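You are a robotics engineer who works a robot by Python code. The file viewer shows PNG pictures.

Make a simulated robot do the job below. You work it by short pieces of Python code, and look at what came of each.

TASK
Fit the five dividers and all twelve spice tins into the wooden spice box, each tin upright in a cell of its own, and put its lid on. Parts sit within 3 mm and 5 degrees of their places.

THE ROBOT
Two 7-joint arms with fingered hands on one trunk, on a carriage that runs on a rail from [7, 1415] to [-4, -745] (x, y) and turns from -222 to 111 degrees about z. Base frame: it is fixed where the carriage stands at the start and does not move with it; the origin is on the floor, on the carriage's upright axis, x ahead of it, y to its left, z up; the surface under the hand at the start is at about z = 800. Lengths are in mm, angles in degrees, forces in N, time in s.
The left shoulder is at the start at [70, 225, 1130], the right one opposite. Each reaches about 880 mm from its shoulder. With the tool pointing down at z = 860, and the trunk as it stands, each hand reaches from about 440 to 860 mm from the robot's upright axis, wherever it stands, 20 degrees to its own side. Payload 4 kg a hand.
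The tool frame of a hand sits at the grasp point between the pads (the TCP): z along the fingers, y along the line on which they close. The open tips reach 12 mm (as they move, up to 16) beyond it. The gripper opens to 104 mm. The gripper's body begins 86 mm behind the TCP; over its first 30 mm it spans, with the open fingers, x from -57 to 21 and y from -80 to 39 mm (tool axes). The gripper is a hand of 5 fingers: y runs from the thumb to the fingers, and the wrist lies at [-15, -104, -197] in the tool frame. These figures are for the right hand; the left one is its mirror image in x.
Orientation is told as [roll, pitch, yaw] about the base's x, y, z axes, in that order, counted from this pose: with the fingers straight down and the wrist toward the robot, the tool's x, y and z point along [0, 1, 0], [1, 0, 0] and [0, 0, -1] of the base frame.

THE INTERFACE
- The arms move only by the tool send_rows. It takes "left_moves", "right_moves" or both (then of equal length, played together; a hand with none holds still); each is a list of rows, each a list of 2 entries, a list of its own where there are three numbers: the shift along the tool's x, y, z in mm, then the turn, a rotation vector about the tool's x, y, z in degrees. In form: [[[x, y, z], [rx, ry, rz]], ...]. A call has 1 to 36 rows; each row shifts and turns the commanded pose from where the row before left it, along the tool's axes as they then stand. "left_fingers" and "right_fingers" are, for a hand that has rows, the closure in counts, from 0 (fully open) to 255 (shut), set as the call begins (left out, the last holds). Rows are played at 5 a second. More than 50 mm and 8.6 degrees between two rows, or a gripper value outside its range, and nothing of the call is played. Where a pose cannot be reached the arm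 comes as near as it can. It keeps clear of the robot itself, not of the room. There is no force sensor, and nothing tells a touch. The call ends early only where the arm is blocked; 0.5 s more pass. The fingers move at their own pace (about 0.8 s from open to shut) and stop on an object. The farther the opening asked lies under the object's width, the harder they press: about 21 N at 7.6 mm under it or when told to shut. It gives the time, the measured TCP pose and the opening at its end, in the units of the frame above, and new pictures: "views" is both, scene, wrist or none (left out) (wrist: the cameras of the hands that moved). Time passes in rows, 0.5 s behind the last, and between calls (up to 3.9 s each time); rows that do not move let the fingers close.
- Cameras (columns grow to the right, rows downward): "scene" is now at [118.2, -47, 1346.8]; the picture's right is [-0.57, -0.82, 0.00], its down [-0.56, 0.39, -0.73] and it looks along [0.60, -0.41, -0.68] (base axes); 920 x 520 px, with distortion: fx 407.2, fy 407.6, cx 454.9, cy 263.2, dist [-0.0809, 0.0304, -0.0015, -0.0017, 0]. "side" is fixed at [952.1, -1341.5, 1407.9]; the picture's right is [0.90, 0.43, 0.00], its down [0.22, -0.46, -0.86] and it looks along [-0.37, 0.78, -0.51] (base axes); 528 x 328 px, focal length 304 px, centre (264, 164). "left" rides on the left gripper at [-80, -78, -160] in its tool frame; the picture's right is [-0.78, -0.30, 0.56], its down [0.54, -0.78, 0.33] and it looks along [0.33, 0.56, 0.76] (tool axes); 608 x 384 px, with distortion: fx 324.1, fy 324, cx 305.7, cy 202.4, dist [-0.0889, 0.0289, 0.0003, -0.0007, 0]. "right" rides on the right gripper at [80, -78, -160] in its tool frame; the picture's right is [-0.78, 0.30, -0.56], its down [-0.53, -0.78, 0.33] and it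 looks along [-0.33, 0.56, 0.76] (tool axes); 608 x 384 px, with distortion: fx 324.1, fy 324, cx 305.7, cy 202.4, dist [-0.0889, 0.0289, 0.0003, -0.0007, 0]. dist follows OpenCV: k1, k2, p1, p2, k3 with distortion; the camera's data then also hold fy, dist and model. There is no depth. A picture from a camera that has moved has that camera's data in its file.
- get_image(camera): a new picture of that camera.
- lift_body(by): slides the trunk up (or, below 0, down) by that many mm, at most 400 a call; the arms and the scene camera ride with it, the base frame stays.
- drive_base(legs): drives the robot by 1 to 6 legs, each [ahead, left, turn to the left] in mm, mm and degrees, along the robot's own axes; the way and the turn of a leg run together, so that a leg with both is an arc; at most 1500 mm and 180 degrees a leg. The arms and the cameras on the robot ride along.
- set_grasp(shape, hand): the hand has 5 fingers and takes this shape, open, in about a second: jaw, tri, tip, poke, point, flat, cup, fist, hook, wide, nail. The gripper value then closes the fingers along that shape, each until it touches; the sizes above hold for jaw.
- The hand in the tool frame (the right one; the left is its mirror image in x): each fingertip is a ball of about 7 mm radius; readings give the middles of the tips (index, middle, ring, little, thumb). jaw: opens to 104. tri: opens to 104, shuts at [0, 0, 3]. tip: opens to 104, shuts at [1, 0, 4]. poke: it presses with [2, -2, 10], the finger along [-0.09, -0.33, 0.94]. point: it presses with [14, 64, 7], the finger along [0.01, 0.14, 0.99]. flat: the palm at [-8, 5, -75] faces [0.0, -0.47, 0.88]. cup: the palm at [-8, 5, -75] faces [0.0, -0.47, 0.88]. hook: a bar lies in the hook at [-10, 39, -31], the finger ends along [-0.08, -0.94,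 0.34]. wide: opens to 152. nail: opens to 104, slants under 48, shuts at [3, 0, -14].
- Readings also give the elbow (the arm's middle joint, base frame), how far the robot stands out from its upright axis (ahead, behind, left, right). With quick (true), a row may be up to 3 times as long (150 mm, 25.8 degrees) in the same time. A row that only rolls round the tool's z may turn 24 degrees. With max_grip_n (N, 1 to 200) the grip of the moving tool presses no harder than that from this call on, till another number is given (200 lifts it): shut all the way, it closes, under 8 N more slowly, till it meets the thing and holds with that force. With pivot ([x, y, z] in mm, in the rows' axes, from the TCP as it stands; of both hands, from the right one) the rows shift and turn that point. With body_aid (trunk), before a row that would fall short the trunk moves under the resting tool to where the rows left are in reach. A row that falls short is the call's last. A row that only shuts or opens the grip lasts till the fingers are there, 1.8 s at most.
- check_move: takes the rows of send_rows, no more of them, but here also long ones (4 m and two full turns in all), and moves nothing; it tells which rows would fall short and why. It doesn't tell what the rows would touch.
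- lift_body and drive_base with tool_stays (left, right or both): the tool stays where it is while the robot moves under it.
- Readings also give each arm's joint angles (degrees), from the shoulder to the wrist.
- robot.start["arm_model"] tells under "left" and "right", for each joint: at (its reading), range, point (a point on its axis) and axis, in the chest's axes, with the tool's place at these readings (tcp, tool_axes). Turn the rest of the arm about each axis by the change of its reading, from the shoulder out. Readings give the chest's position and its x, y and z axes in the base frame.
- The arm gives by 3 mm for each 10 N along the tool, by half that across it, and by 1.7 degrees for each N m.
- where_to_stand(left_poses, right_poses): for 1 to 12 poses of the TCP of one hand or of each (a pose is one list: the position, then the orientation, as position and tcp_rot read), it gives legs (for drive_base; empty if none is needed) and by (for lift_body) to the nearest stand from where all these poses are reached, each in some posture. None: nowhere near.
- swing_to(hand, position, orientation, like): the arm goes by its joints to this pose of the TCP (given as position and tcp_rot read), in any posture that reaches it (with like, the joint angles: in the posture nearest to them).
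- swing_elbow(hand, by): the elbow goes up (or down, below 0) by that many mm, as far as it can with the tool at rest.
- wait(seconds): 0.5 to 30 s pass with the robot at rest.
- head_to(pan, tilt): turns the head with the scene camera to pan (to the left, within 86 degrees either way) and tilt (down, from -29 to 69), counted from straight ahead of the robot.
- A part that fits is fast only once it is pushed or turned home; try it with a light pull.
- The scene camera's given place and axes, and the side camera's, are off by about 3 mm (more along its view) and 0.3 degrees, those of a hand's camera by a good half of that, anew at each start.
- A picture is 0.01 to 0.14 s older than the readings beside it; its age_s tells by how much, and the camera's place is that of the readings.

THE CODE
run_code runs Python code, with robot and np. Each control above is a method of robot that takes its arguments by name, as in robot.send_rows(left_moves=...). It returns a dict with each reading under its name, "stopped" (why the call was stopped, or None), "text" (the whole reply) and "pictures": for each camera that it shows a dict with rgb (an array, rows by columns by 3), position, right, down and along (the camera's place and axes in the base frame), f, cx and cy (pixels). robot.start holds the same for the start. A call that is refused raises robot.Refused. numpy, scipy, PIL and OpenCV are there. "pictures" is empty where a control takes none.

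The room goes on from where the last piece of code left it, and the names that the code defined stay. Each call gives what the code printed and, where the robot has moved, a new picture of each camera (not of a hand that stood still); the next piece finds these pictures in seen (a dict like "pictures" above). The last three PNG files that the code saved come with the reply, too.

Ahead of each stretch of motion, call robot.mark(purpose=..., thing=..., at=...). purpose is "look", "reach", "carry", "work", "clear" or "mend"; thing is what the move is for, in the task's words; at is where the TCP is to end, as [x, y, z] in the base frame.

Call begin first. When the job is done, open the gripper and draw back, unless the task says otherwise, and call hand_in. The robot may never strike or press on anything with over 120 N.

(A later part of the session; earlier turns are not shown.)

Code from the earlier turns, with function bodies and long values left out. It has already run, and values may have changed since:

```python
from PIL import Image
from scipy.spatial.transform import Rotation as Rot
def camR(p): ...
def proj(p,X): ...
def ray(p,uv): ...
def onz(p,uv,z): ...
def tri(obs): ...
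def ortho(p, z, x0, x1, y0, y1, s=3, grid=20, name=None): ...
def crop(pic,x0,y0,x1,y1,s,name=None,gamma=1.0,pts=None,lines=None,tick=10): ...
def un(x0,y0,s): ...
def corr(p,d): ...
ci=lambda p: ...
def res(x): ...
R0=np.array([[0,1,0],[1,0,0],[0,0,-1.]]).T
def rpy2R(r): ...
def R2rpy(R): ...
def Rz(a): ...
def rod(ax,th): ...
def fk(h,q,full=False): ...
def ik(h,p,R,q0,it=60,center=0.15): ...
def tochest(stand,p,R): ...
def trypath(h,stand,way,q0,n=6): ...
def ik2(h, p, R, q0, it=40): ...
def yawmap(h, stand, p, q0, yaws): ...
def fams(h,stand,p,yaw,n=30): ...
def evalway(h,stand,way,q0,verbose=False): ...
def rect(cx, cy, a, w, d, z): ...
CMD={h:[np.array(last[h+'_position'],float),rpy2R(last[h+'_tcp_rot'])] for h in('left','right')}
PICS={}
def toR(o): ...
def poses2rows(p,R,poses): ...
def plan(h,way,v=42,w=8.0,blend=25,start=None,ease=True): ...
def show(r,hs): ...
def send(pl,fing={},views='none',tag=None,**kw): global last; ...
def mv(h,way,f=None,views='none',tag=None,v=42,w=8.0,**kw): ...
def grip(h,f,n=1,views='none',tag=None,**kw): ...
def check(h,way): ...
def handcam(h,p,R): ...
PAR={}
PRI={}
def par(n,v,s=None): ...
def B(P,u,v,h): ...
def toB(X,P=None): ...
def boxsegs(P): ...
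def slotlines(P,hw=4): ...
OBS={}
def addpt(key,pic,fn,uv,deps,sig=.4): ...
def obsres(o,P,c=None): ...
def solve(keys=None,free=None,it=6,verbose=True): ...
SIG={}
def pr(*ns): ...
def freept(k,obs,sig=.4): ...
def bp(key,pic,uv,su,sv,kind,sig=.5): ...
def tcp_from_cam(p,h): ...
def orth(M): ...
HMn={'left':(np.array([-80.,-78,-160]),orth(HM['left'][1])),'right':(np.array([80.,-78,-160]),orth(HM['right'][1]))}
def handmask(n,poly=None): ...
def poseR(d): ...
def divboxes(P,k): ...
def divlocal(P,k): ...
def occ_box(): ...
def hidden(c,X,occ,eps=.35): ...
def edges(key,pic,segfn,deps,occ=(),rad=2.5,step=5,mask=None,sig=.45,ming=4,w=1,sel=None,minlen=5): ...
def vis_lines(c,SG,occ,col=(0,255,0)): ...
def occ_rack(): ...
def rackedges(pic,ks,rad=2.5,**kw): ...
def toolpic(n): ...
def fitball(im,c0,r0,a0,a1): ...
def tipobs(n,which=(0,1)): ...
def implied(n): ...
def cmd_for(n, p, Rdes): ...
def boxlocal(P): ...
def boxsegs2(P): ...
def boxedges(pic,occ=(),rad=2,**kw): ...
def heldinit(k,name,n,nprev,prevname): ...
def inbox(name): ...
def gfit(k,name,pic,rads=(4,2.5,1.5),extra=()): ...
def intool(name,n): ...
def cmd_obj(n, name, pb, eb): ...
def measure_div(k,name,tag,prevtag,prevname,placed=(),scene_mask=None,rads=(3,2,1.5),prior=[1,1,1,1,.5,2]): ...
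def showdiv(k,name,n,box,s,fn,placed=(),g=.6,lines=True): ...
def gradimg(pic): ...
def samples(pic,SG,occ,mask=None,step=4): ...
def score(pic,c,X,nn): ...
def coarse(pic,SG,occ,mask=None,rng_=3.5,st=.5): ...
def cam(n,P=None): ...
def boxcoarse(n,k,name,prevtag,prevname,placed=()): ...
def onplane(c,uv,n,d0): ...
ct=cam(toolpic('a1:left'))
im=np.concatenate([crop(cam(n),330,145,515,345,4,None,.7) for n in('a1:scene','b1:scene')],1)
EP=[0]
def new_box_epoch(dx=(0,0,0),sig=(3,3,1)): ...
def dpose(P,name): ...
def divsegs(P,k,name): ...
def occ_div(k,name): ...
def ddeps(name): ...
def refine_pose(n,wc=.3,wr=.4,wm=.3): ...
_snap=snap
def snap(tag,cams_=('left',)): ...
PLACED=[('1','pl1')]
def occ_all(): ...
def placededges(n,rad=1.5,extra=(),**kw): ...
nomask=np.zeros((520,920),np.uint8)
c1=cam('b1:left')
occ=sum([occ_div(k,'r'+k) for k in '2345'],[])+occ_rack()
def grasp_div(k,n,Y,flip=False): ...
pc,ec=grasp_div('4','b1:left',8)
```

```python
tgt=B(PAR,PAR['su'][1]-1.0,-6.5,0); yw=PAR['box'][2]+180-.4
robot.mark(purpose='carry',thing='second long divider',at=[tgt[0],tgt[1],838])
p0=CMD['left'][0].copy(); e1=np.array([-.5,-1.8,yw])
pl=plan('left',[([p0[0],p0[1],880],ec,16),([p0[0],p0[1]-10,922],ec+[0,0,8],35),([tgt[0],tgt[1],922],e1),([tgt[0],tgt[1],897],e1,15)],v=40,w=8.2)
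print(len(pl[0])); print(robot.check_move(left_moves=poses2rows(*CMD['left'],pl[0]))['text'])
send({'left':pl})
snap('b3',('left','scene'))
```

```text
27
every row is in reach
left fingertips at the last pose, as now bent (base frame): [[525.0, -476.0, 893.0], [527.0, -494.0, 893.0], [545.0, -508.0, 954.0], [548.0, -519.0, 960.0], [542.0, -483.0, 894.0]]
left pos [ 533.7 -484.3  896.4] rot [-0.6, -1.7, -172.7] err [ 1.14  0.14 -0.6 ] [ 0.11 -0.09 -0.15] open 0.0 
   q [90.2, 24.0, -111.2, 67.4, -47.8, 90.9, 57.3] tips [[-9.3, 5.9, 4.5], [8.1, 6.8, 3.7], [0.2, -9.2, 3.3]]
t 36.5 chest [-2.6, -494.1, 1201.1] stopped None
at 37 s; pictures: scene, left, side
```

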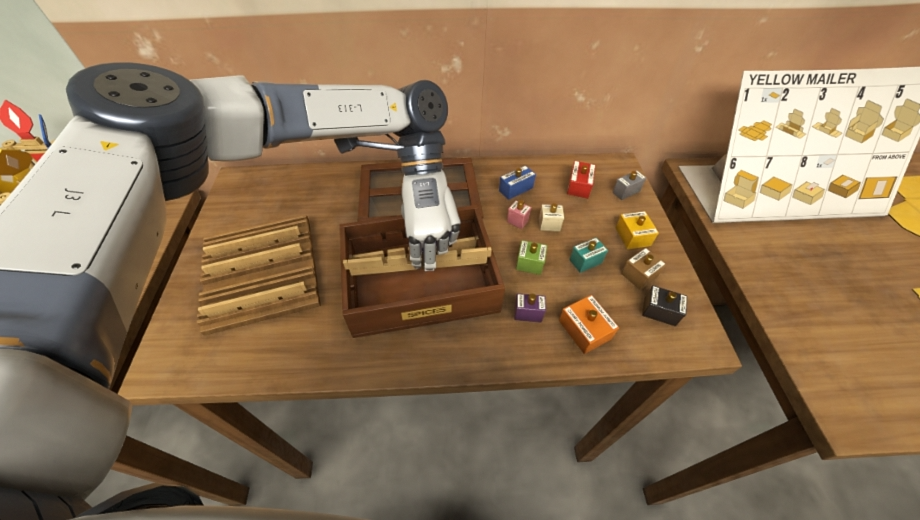

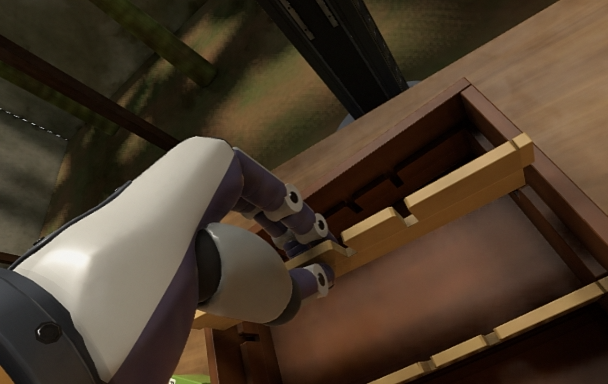

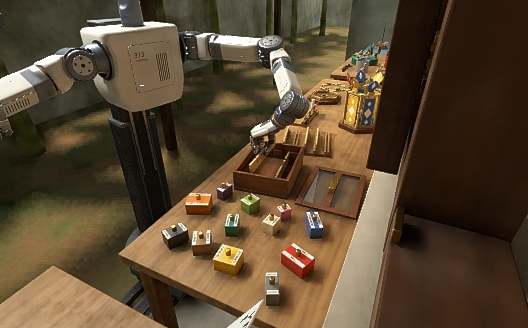

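```python
def coarse_obj(k,name,pic,occ,grid):
    base=PAR[name].copy(); c=cam(pic); X,nn=samples(pic,divsegs(PAR,k,name),occ_div(k,name)+occ)
    Xl=(X-base[:3])@poseR(base); best=[]
    import itertools
    R_=Rz(base[3])
    for dd in itertools.product(*grid):
        d=base+np.r_[R_@np.array(dd[:3]),dd[3:]]
        best.append((score(pic,c,Xl@poseR(d).T+d[:3],nn),*dd))
    best.sort(reverse=True); dd=np.array(best[0][1:]); PAR[name]=base+np.r_[R_@dd[:3],dd[3:]]; return np.array(best[0])
def measure_div(k,name,tag,prevtag,prevname,scene_mask=None,big=False,freebox=False):
    n=tag+':left'; heldinit(k,name,n,prevtag+':left',prevname)
    SG=np.concatenate([boxsegs2(PAR)]+[divsegs(PAR,*x) for x in PLACED])
    b_,s0=coarse(n,SG,occ_all()+occ_div(k,name),rng_=2.5); print('coarse',np.array(b_[0]),round(s0,2))
    heldinit(k,name,n,prevtag+':left',prevname)
    if big: print('obj',coarse_obj(k,name,n,occ_all(),[np.arange(-1.5,1.6,.5),[-1,0,1],[0],np.arange(-2.5,2.6,.5),np.arange(-4,4.1,1),[-4,-2,0,2,4]]))
    PRI[name]=(PAR[name].copy(),np.array([2,2,1.5,2,2,4.]))
    for rad in(2.5,1.5,1.5):
        oh=occ_div(k,name); po=sum([occ_div(*x) for x in PLACED],[])
        edges((name,'L'),n,lambda P:divsegs(P,k,name),ddeps(name),oh+occ_all(),rad); boxedges(n,oh+po,min(rad,2)); placededges(n,min(rad,2),oh)
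        keys=[(name,'L'),('box',n)]+[(nm,n) for _,nm in PLACED]; fr=[name,'n_'+n]
        if scene_mask is not None:
            s_=tag+':scene'; keys+=[(name,'S'),('box',s_)]+[(nm,s_) for _,nm in PLACED]; fr.append('n_'+s_)
            edges((name,'S'),s_,lambda P:divsegs(P,k,name),ddeps(name),oh+occ_all(),min(rad,2),mask=scene_mask,w=.5); boxedges(s_,oh+po,1.5,mask=scene_mask,w=.5); placededges(s_,1.5,oh,mask=scene_mask,w=.5)
        if freebox: fr.append('box'); keys+=[x for x in OBS if 'box' in OBS[x]['deps'] and x not in keys]
        solve([x for x in keys if x in OBS],free=fr,it=3,verbose=False)
    rep(name,n)
def rep(name,n): print(name,'in box',inbox(name),'+-',SIG[name],'\n   in tool',intool(name,n),'noise',PAR['n_'+n],'off',implied(n)[0]-PICS[n]['cmd'][PICS[n]['cam']][0])
def smask(*rects):
    m=np.zeros((520,920),np.uint8)
    for x0,y0,x1,y1 in rects: m[y0:y1,x0:x1]=1
    return m
measure_div('4','h4','b3','b2','g4',smask((398,0,463,245),(405,240,452,273)),big=True,freebox=True)
solve(it=2); rep('h4','b3:left'); pr('box','m_left','bd','su','sv','zt')
showdiv('4','h4','b3:left',(170,60,608,384),3,'a.png',PLACED)
showdiv('4','h4','b3:scene',(330,195,515,345),6,'b.png',PLACED)
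```

```text
coarse [ 5.12 -0.5   0.5   0.  ] 4.78
obj [ 4.99  0.    0.    0.   -2.5   3.    2.  ]
h4 in box [-27.61  -0.27 105.31 176.96   1.85   3.61] +- [0.24 0.19 0.3  0.12 0.2  0.32] 
   in tool [-0.48 -6.78  9.79 -2.55  2.28  5.37] noise [-0.55  0.34 -0.51  0.03 -0.04 -0.  ] off [ 0.84 -0.38 -0.21]
median |r| 0.35179779705464986 n 9553
h4 in box [-27.6   -0.21 105.36 176.93   1.83   3.57] +- [0.47 0.4  0.64 0.14 0.2  0.37] 
   in tool [-0.56 -6.72  9.71 -2.57  2.27  5.31] noise [-0.4   0.11 -0.42  0.02 -0.02  0.  ] off [ 0.69 -0.14 -0.33]
box [ 560.55 -473.88    7.93] +- [0.46 0.37 0.1 ]
m_left [-0.83  1.73  3.76 -0.03  0.07 -0.14] +- [0.35 0.35 0.6  0.07 0.06 0.06]
bd [ 86.92 117.99   8.73  73.5   45.03   5.72   9.04] +- [0.13 0.15 0.05 0.34 0.34 0.04 0.36]
su [ 39.79 -28.25] +- [0.11 0.12]
sv [ 52.91  14.92 -64.82] +- [0.13 0.13 0.12]
zt [801.06] +- [0.71]
at 37 s; pictures: a.png, b.png
```

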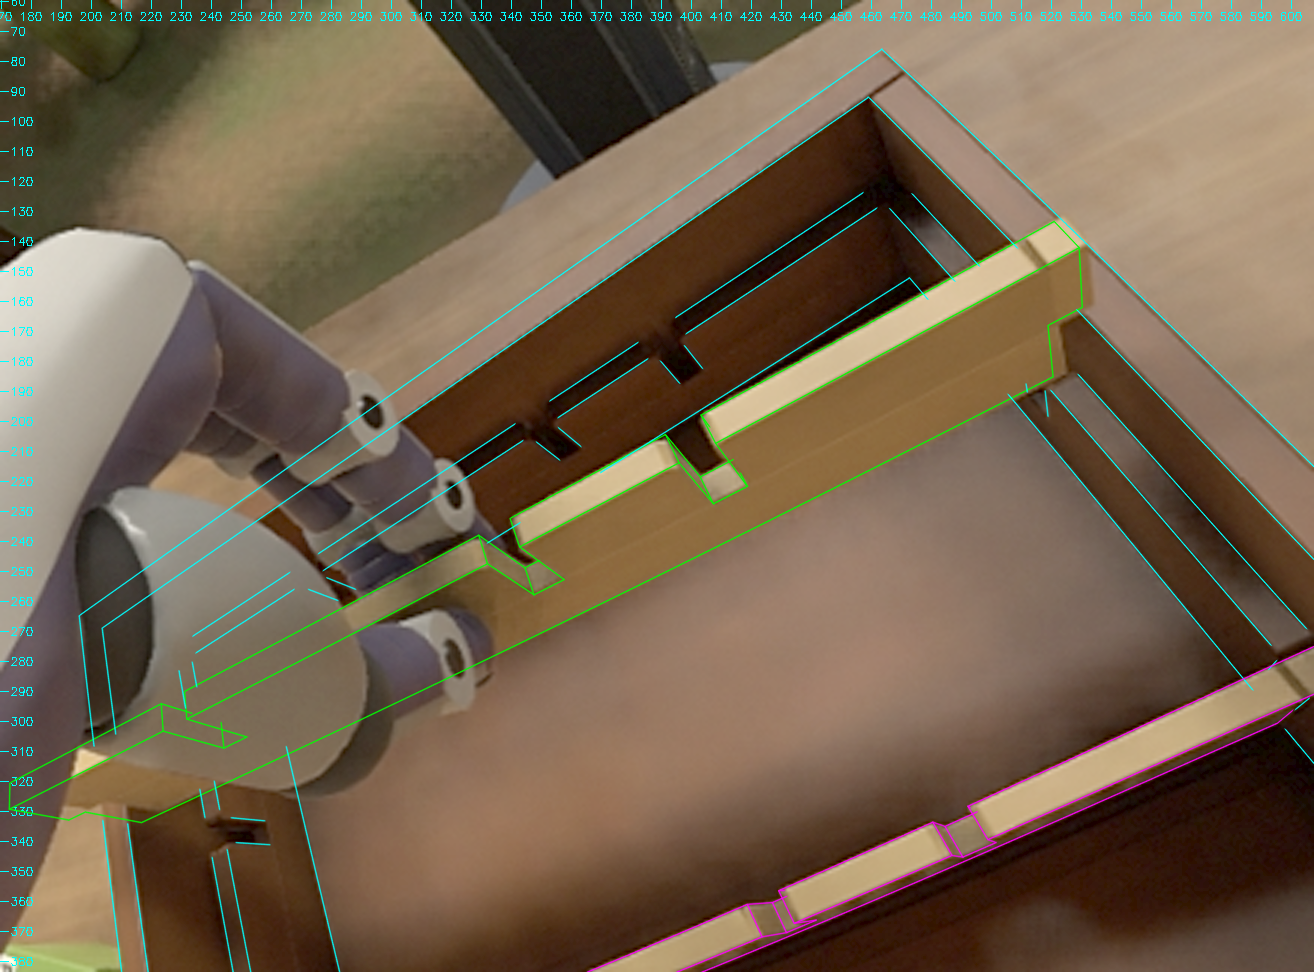

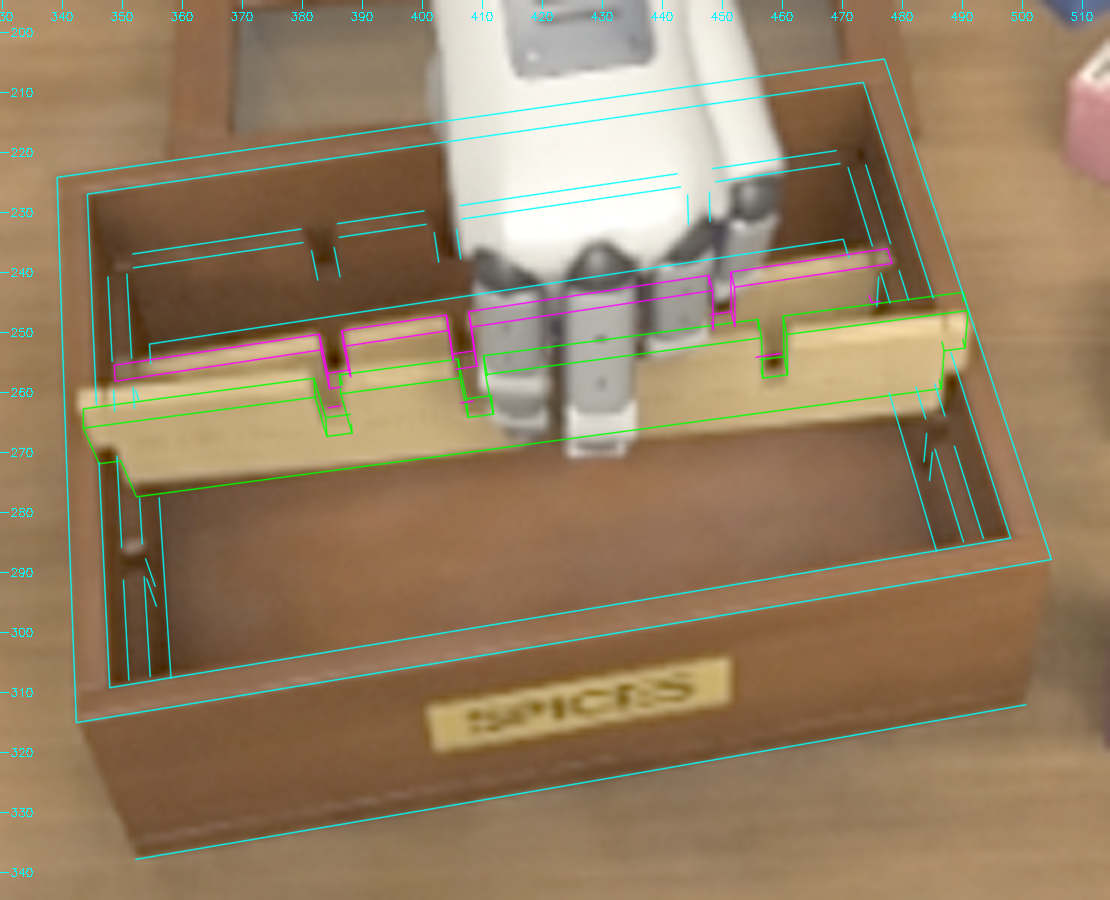

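```python
from scipy.optimize import minimize
def coarse_obj2(k,name,pics,occ):
    base=PAR[name].copy(); data=[]
    for pic,mk,wt in pics:
        X,nn=samples(pic,divsegs(PAR,k,name),occ_div(k,name)+occ,mk,step=2.5); data.append((pic,cam(pic),(X-base[:3])@poseR(base),nn,wt))
    def f(x):
        d=base+x; R=poseR(d); return -sum(wt*score(pic,c,Xl@R.T+d[:3],nn) for pic,c,Xl,nn,wt in data)
    res=[]
    for yw in np.arange(-5,5.1,1):
        for tl in(-3,-1.5,0,1.5,3):
            x0=np.array([0,0,0,yw,tl,0.]); res.append((f(x0),x0))
    res.sort(key=lambda x:x[0]); out=[]
    for _,x0 in res[:8]+[(0,np.zeros(6))]:
        o=minimize(f,x0,method='Nelder-Mead',options=dict(initial_simplex=np.vstack([x0,x0+np.diag([.8,.8,.8,.6,.8,2])]),maxfev=350,xatol=.05,fatol=1e-3)); out.append((o.fun,o.x))
    out.sort(key=lambda x:x[0]); PAR[name]=base+out[0][1]; return [(round(a_,2),b_.round(1)) for a_,b_ in out[:3]]
def measure_div(k,name,tag,prevtag,prevname,scene_mask=None,big=False,freebox=False):
    n=tag+':left'; s_=tag+':scene'; heldinit(k,name,n,prevtag+':left',prevname)
    SG=np.concatenate([boxsegs2(PAR)]+[divsegs(PAR,*x) for x in PLACED])
    b_,s0=coarse(n,SG,occ_all()+occ_div(k,name),rng_=2); print('coarse',np.array(b_[0]),round(s0,2))
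    heldinit(k,name,n,prevtag+':left',prevname)
    po=sum([occ_div(*x) for x in PLACED],[])
    if scene_mask is not None:
        for rad in(2,1.5):
            boxedges(s_,occ_div(k,name)+po,rad,mask=scene_mask,w=.5); solve([('box',s_)],free=['n_'+s_],it=2,verbose=False)
    if big: print('obj',coarse_obj2(k,name,[(n,None,1)]+([(s_,scene_mask,.7)] if scene_mask is not None else []),occ_all()))
    PRI[name]=(PAR[name].copy(),np.array([2,2,1.5,2,2,4.]))
    for rad in(2.5,1.5,1.5):
        oh=occ_div(k,name)
        edges((name,'L'),n,lambda P:divsegs(P,k,name),ddeps(name),oh+occ_all(),rad); boxedges(n,oh+po,min(rad,2)); placededges(n,min(rad,2),oh)
        keys=[(name,'L'),('box',n)]+[(nm,n) for _,nm in PLACED]; fr=[name,'n_'+n]
        if scene_mask is not None:
            keys+=[(name,'S'),('box',s_)]+[(nm,s_) for _,nm in PLACED]; fr.append('n_'+s_)
            edges((name,'S'),s_,lambda P:divsegs(P,k,name),ddeps(name),oh+occ_all(),min(rad,2),mask=scene_mask,w=.5); boxedges(s_,oh+po,1.5,mask=scene_mask,w=.5); placededges(s_,1.5,oh,mask=scene_mask,w=.5)
        if freebox: fr.append('box'); keys+=[x for x in OBS if 'box' in OBS[x]['deps'] and x not in keys]
        solve([x for x in keys if x in OBS],free=fr,it=3,verbose=False)
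    rep(name,n)
measure_div('4','h4','b3','b2','g4',smask((398,0,463,245),(405,240,452,273)),big=True,freebox=True)
showdiv('4','h4','b3:left',(170,60,608,384),3,'a.png',PLACED)
showdiv('4','h4','b3:scene',(330,195,515,345),6,'b.png',PLACED)
```

```text
coarse [5.17 0.   0.   0.  ] 5.17
obj [(np.float64(-9.43), array([ 0. ,  0.1, -0. , -4.2, -0.2,  1.6])), (np.float64(-9.43), array([ 0. ,  0.2, -0.1, -4.1, -0.2,  1.6])), (np.float64(-9.43), array([ 0. ,  0.1, -0.1, -4.1, -0.2,  1.6]))]
h4 in box [-27.82  -0.43 104.91 175.6   -0.69   3.5 ] +- [0.21 0.17 0.2  0.08 0.12 0.26] 
   in tool [-0.35 -6.48  9.27 -3.82 -0.29  5.24] noise [-0.35  0.08 -0.41  0.02 -0.03  0.01] off [ 0.67 -0.12 -0.34]
at 37 s; pictures: a.png, b.png
```

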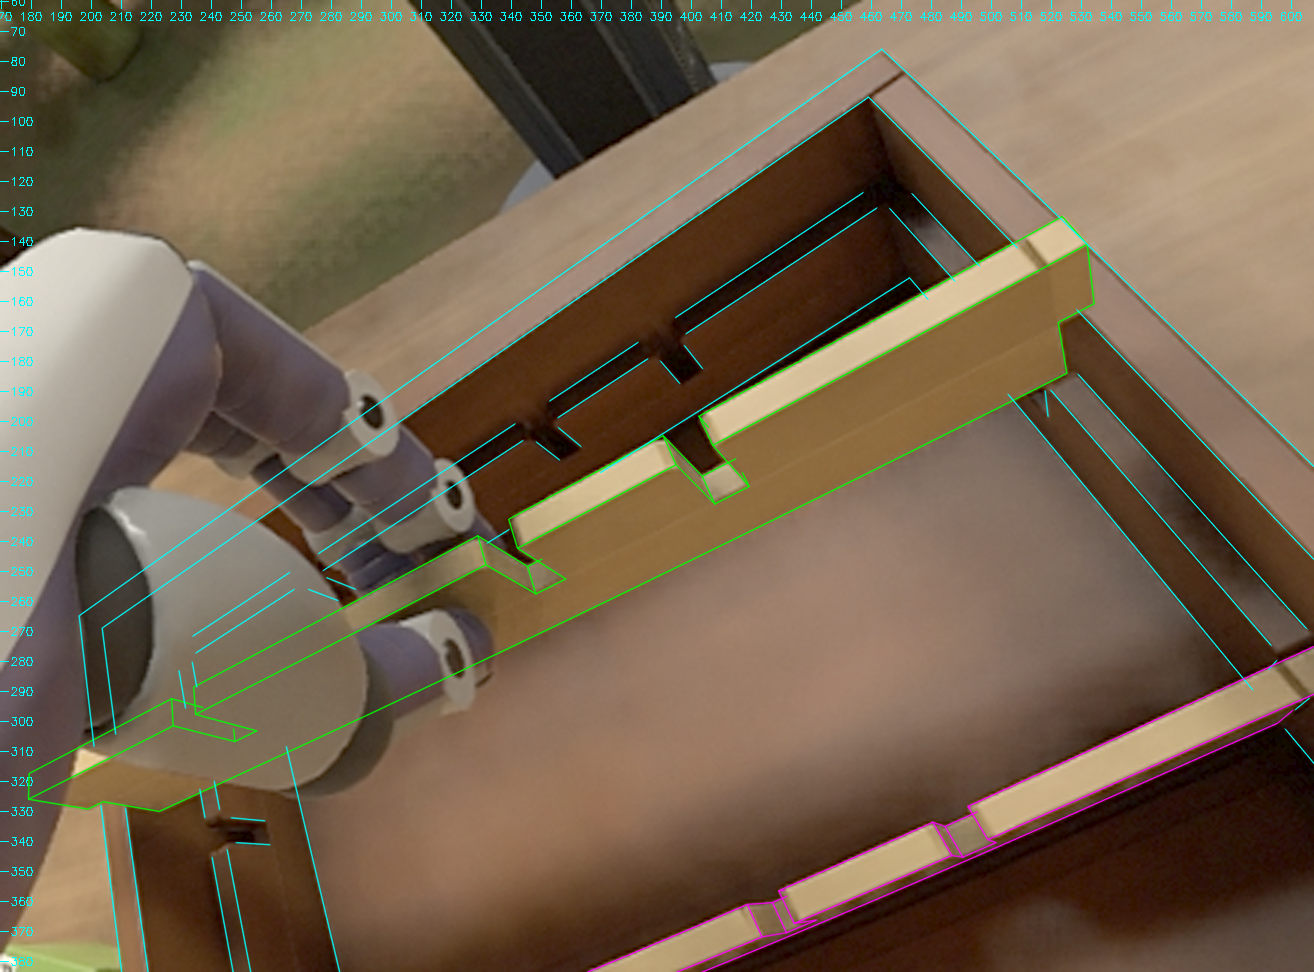

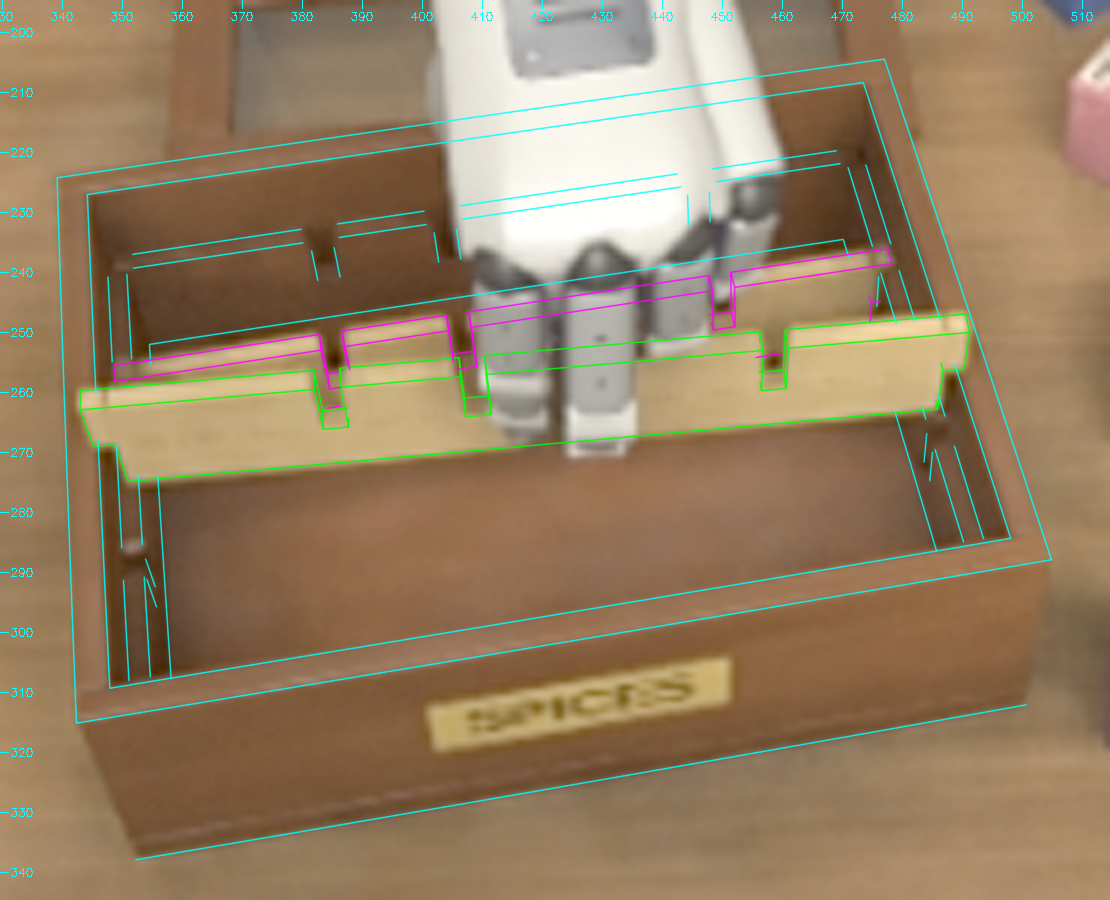

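```python
pc,ec=cmd_obj('b3:left','h4',[PAR['su'][1],0,93],[180,0,0]); print(pc,ec)
mv('left',[(pc,ec)],v=10,w=3)
snap('b4',('left','scene'))
measure_div('4','h4b','b4','b3','h4',smask((398,0,465,250),(405,240,452,280)),big=True)
showdiv('4','h4b','b4:left',(170,60,608,384),3,'a.png',PLACED)
```

```text
[ 532.03 -484.23  885.2 ] [ -0.05  -5.34 191.84]
left pos [ 532.3 -483.8  885.3] rot [0.0, -5.5, -168.4] err [0.27 0.43 0.1 ] [-0.09  0.15 -0.24] open 0.0 
   q [87.5, 23.9, -110.4, 63.5, -44.9, 91.5, 57.4] tips [[-9.3, 5.9, 4.5], [8.1, 6.8, 3.7], [0.2, -9.2, 3.3]]
t 37.7 chest [-2.5, -494.0, 1201.1] stopped None
coarse [4.88 0.   1.   0.  ] 3.27
obj [(np.float64(-9.69), array([-0. ,  0. ,  0. , -0. ,  0.1, -0.1])), (np.float64(-9.69), array([-0. ,  0. ,  0.1, -0. ,  0.1, -0.1])), (np.float64(-9.69), array([-0. ,  0. ,  0. ,  0. ,  0.1,  0. ]))]
h4b in box [-27.52  -0.35  92.78 179.87   0.13  -0.12] +- [0.12 0.09 0.19 0.06 0.12 0.26] 
   in tool [-0.36 -6.5   9.33 -3.84 -0.26  5.32] noise [-0.19  0.87  0.07 -0.05  0.05  0.06] off [ 1.4  -0.41 -0.61]
at 38 s; pictures: scene, left, side, a.png
```

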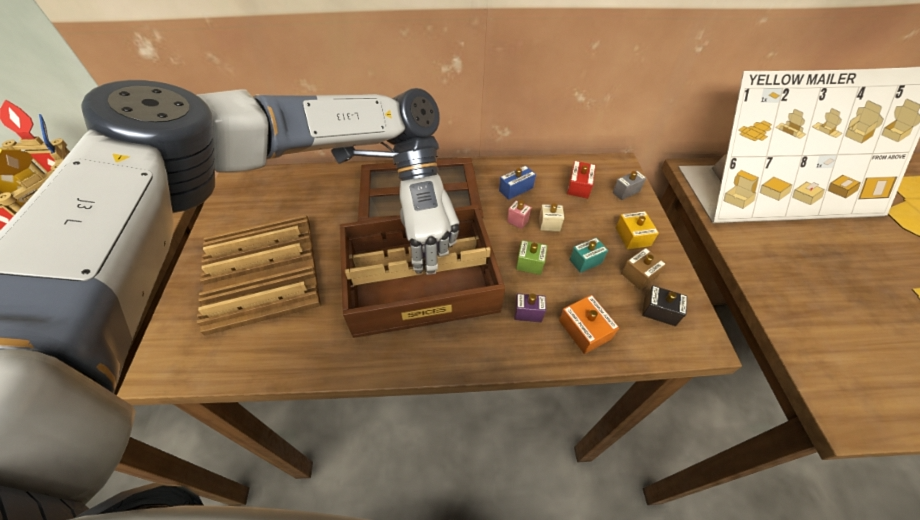

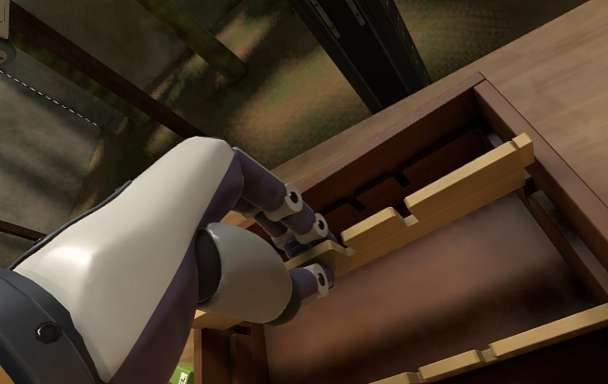

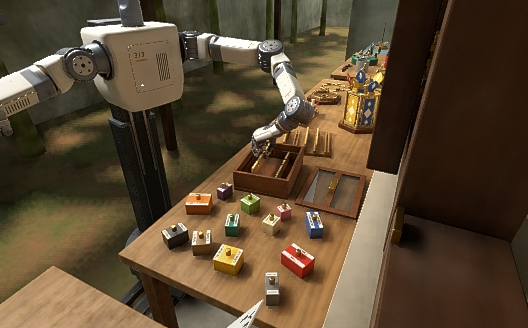

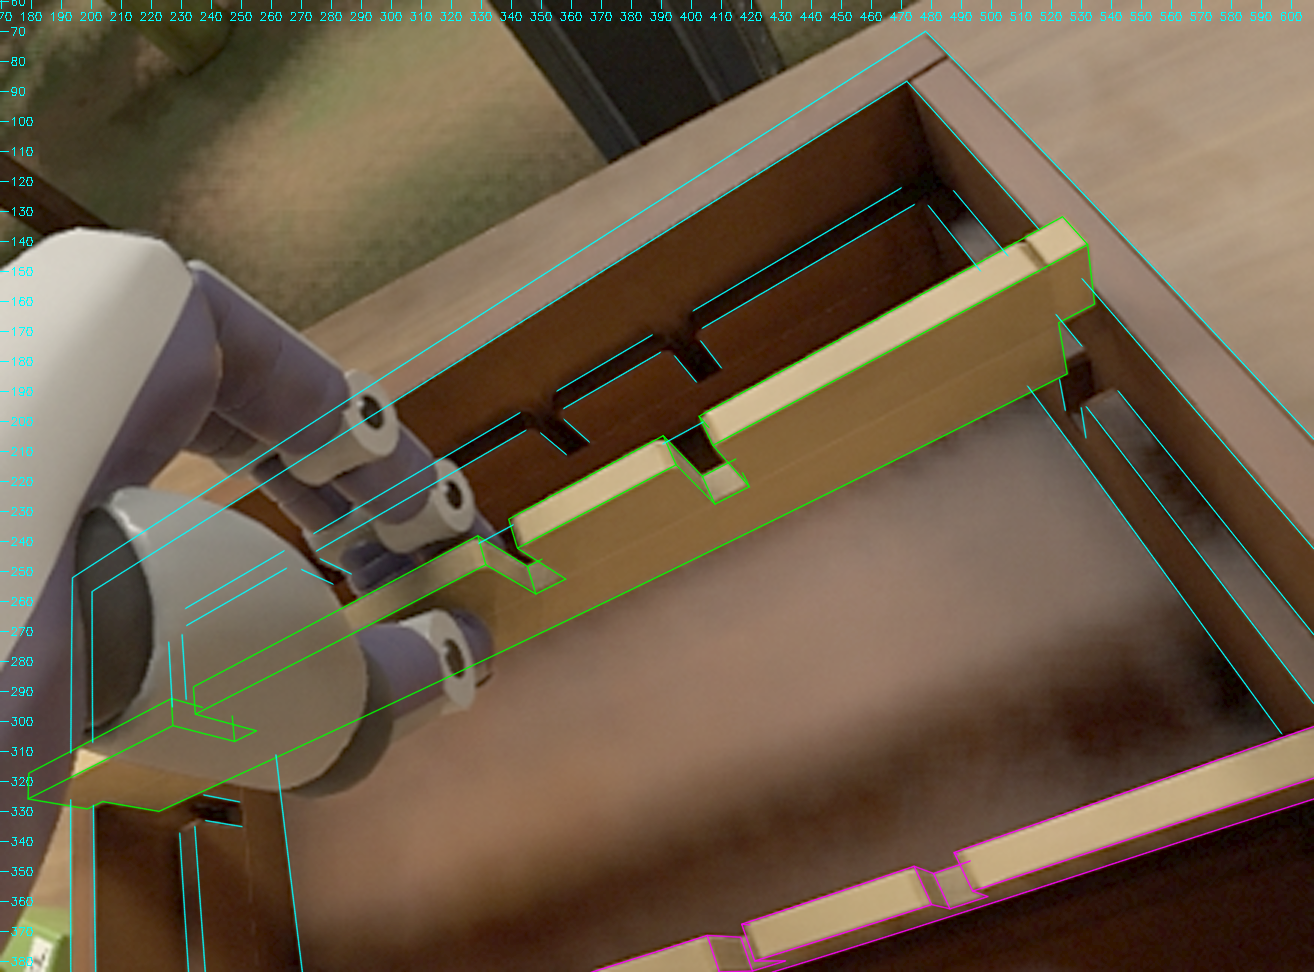

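```python
pc,ec=cmd_obj('b4:left','h4b',[PAR['su'][1],0,44.8],[180,0,0]); print(pc,ec)
p0=CMD['left'][0]
mv('left',[([pc[0],pc[1],p0[2]-2],ec,3),([pc[0],pc[1],p0[2]-26],ec,9),(pc,ec,6)])
snap('b5',('left','scene'))
measure_div('4','h4c','b5','b4','h4b',smask((398,0,465,270),(405,240,452,297)),big=True)
showdiv('4','h4c','b5:left',(170,20,608,384),3,'a.png',PLACED)
showdiv('4','h4c','b5:left',(470,100,580,210),8,'b.png',lines=False)
```

```text
[ 531.28 -483.96  837.2 ] [ -0.18  -5.21 191.98]
left pos [ 531.3 -485.8  844.1] rot [0.3, -5.0, -168.0] err [ 0.02 -1.84  6.9 ] [-0.42 -0.3   0.06] open 1.3 
   q [83.3, 22.4, -110.9, 60.1, -46.7, 88.9, 54.9] tips [[-9.6, 5.1, 3.6], [9.0, 6.4, 2.4], [-0.8, -9.0, 3.2]]
t 40.0 chest [-3.4, -493.8, 1199.7] stopped None
coarse [ 4.58 -1.5   0.5  -2.  ] 3.71
obj [(np.float64(-10.29), array([-0.3, -0.3,  5.6,  0.4, -3.4, -0.4])), (np.float64(-10.28), array([-0.4, -0.3,  5.6,  0.4, -3.4, -0.3])), (np.float64(-10.28), array([-0.4, -0.3,  5.6,  0.4, -3.4, -0.5]))]
h4c in box [ -28.94   -0.92   57.75 -179.38   -3.18   -0.24] +- [0.11 0.07 0.19 0.07 0.12 0.24] 
   in tool [ 0.27 -6.22 15.3  -3.19 -3.69  4.75] noise [-1.11  0.18 -1.63 -0.01  0.04 -0.  ] off [ 0.99 -1.18  6.36]
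at 40 s; pictures: scene, left, side, a.png, b.png
```

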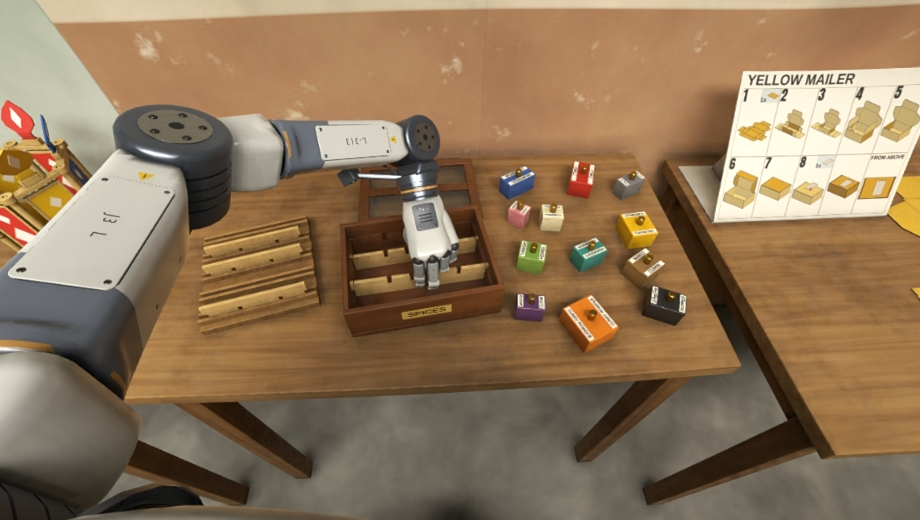

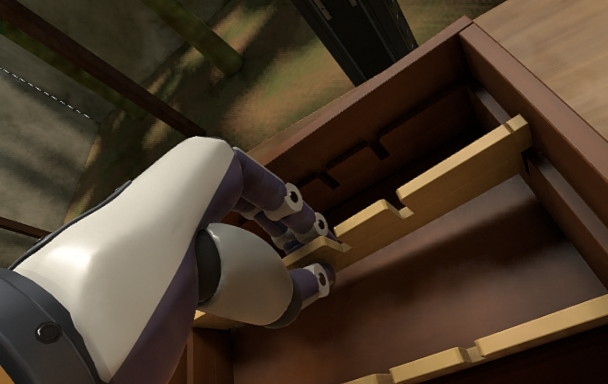

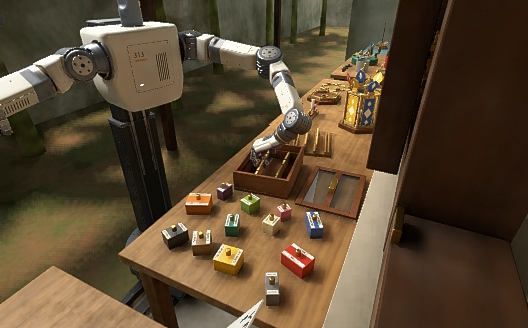

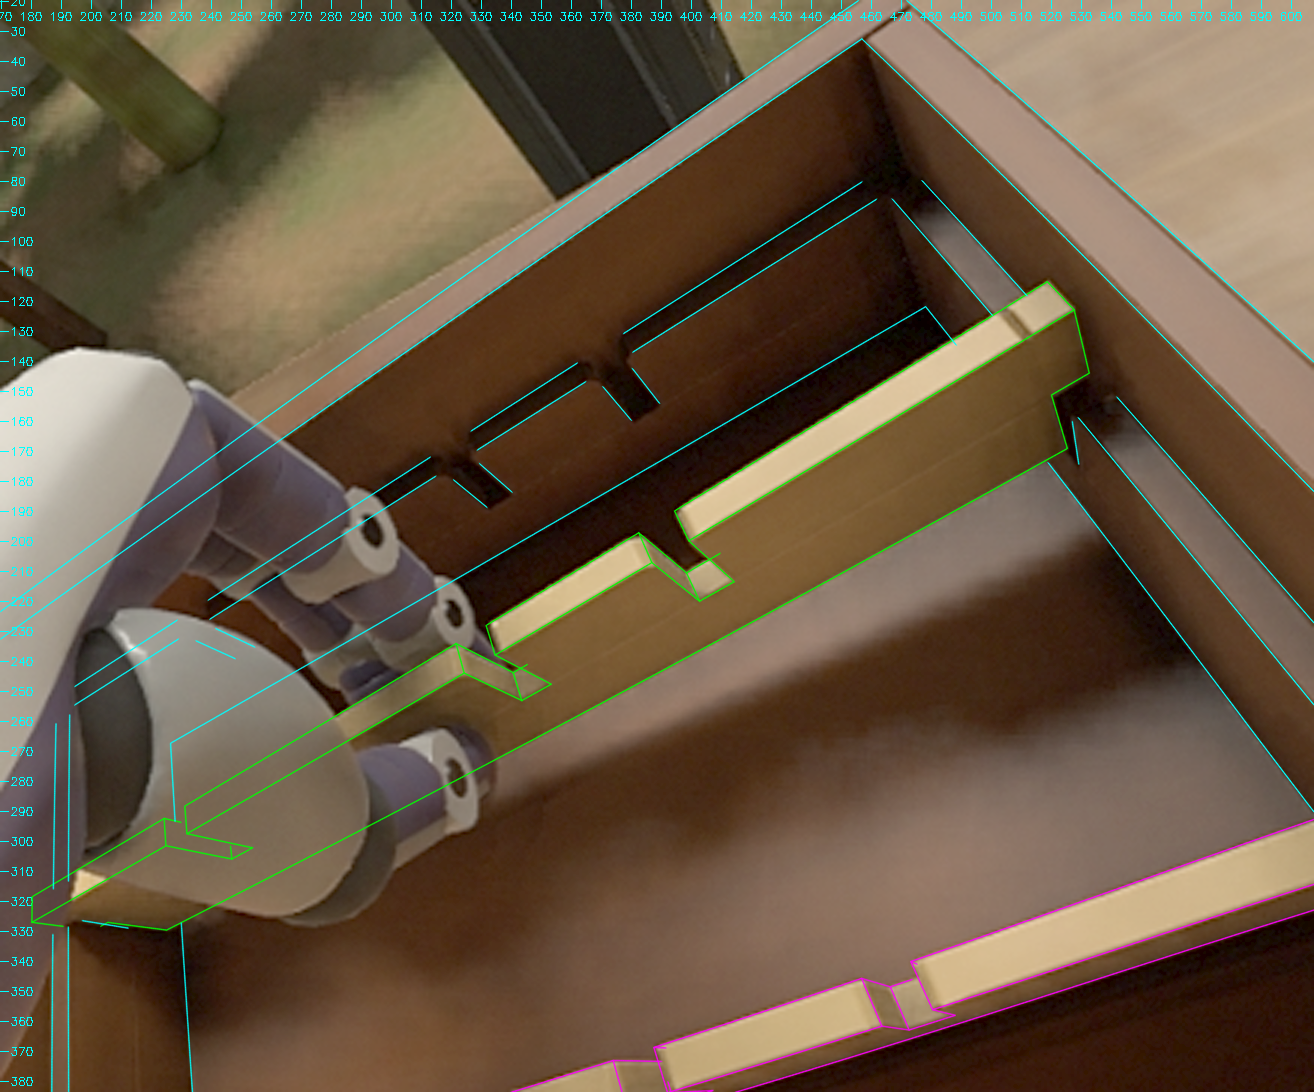

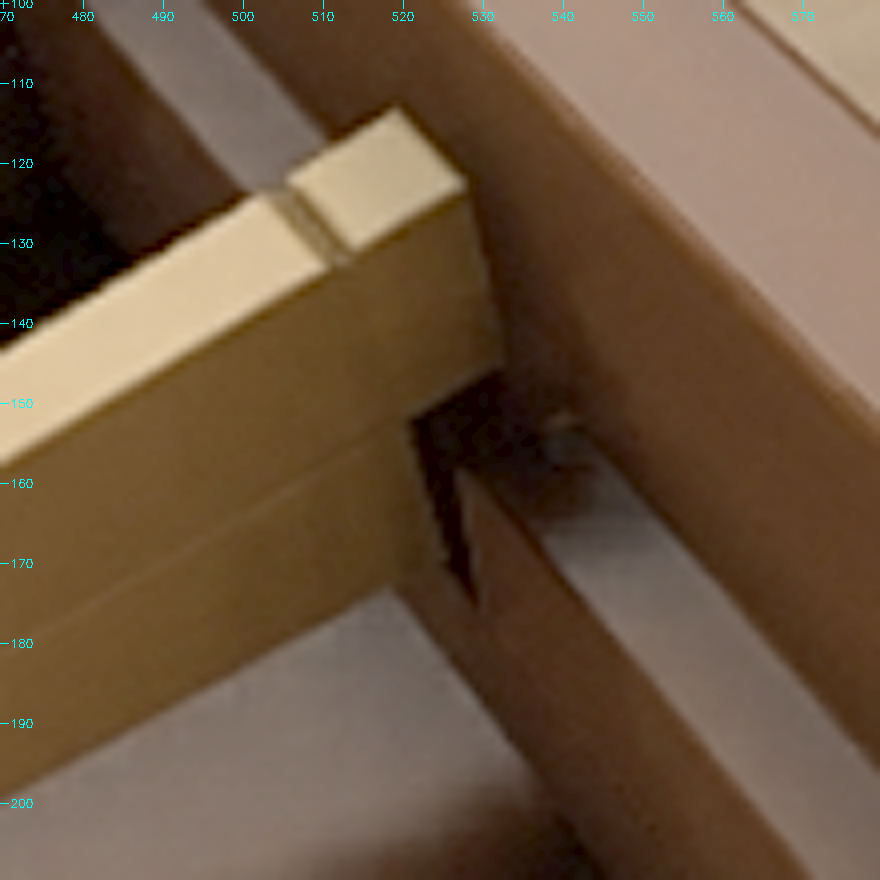

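```python
def cmd_obj2(n,name,pb,eb,noff):
    pi,Ri=implied(n); d=PAR[name]
    Rd=Rz(PAR['box'][2])@Rot.from_euler('ZXY',eb,degrees=True).as_matrix(); dR=Rd@poseR(d).T
    return cmd_for(noff,B(PAR,*pb)+dR@(pi-d[:3]),dR@Ri)
pc,ec=cmd_obj2('b5:left','h4c',[PAR['su'][1],0,67],[180,0,0],'b4:left'); print(pc,ec,CMD['left'][0])
robot.mark(purpose='mend',thing='second long divider',at=pc.tolist())
p0=CMD['left'][0]; e0=R2rpy(CMD['left'][1]); e0[2]+=360
mv('left',[(p0+[0,0,7],e0,7),(pc,ec,5)],w=2)
snap('b6',('left','scene'))
measure_div('4','h4d','b6','b5','h4c',smask((398,0,465,265),(405,240,452,293)),big=True,freebox=True); pr('box')
showdiv('4','h4d','b6:left',(170,20,608,384),3,'a.png',PLACED)
showdiv('4','h4d','b6:left',(470,100,580,210),8,'b.png',PLACED,g=.45)
showdiv('4','h4d','b6:scene',(330,195,515,345),6,'c.png',PLACED)
```

```text
[ 531.54 -484.54  853.81] [  3.34  -4.83 191.32] [ 531.28 -483.96  837.2 ]
left pos [ 532.3 -484.5  851.2] rot [3.4, -4.9, -168.5] err [ 0.76  0.04 -2.61] [-0.07  0.05  0.19] open 0.0 
   q [83.9, 24.9, -109.7, 63.5, -46.6, 87.3, 53.8] tips [[-9.6, 5.1, 3.6], [8.2, 5.6, 4.5], [-1.6, -10.4, 3.0]]
t 41.4 chest [-0.4, -493.0, 1199.4] stopped None
coarse [ 3.56 -1.5   0.5   1.  ] 2.69
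obj [(np.float64(-9.93), array([ 0.6, -0.8, -2.5,  0.5, -3.1, -0. ])), (np.float64(-9.93), array([ 0.5, -0.8, -2.6,  0.5, -3.2, -0.1])), (np.float64(-9.79), array([ 1. , -0.5, -1.7,  0.7, -2.6, -0.2]))]
h4d in box [ -29.01   -1.75   62.22 -179.14   -3.08   -0.25] +- [0.12 0.08 0.19 0.07 0.11 0.24] 
   in tool [-0.69 -5.39 13.36 -2.44 -6.67  4.6 ] noise [-0.57  0.72  1.79  0.05  0.04 -0.05] off [-0.03 -1.47 -3.43]
box [ 560.55 -473.86    7.94] +- [0.03 0.02 0.02]
at 41 s; pictures: scene, left, side, a.png, b.png, c.png
```

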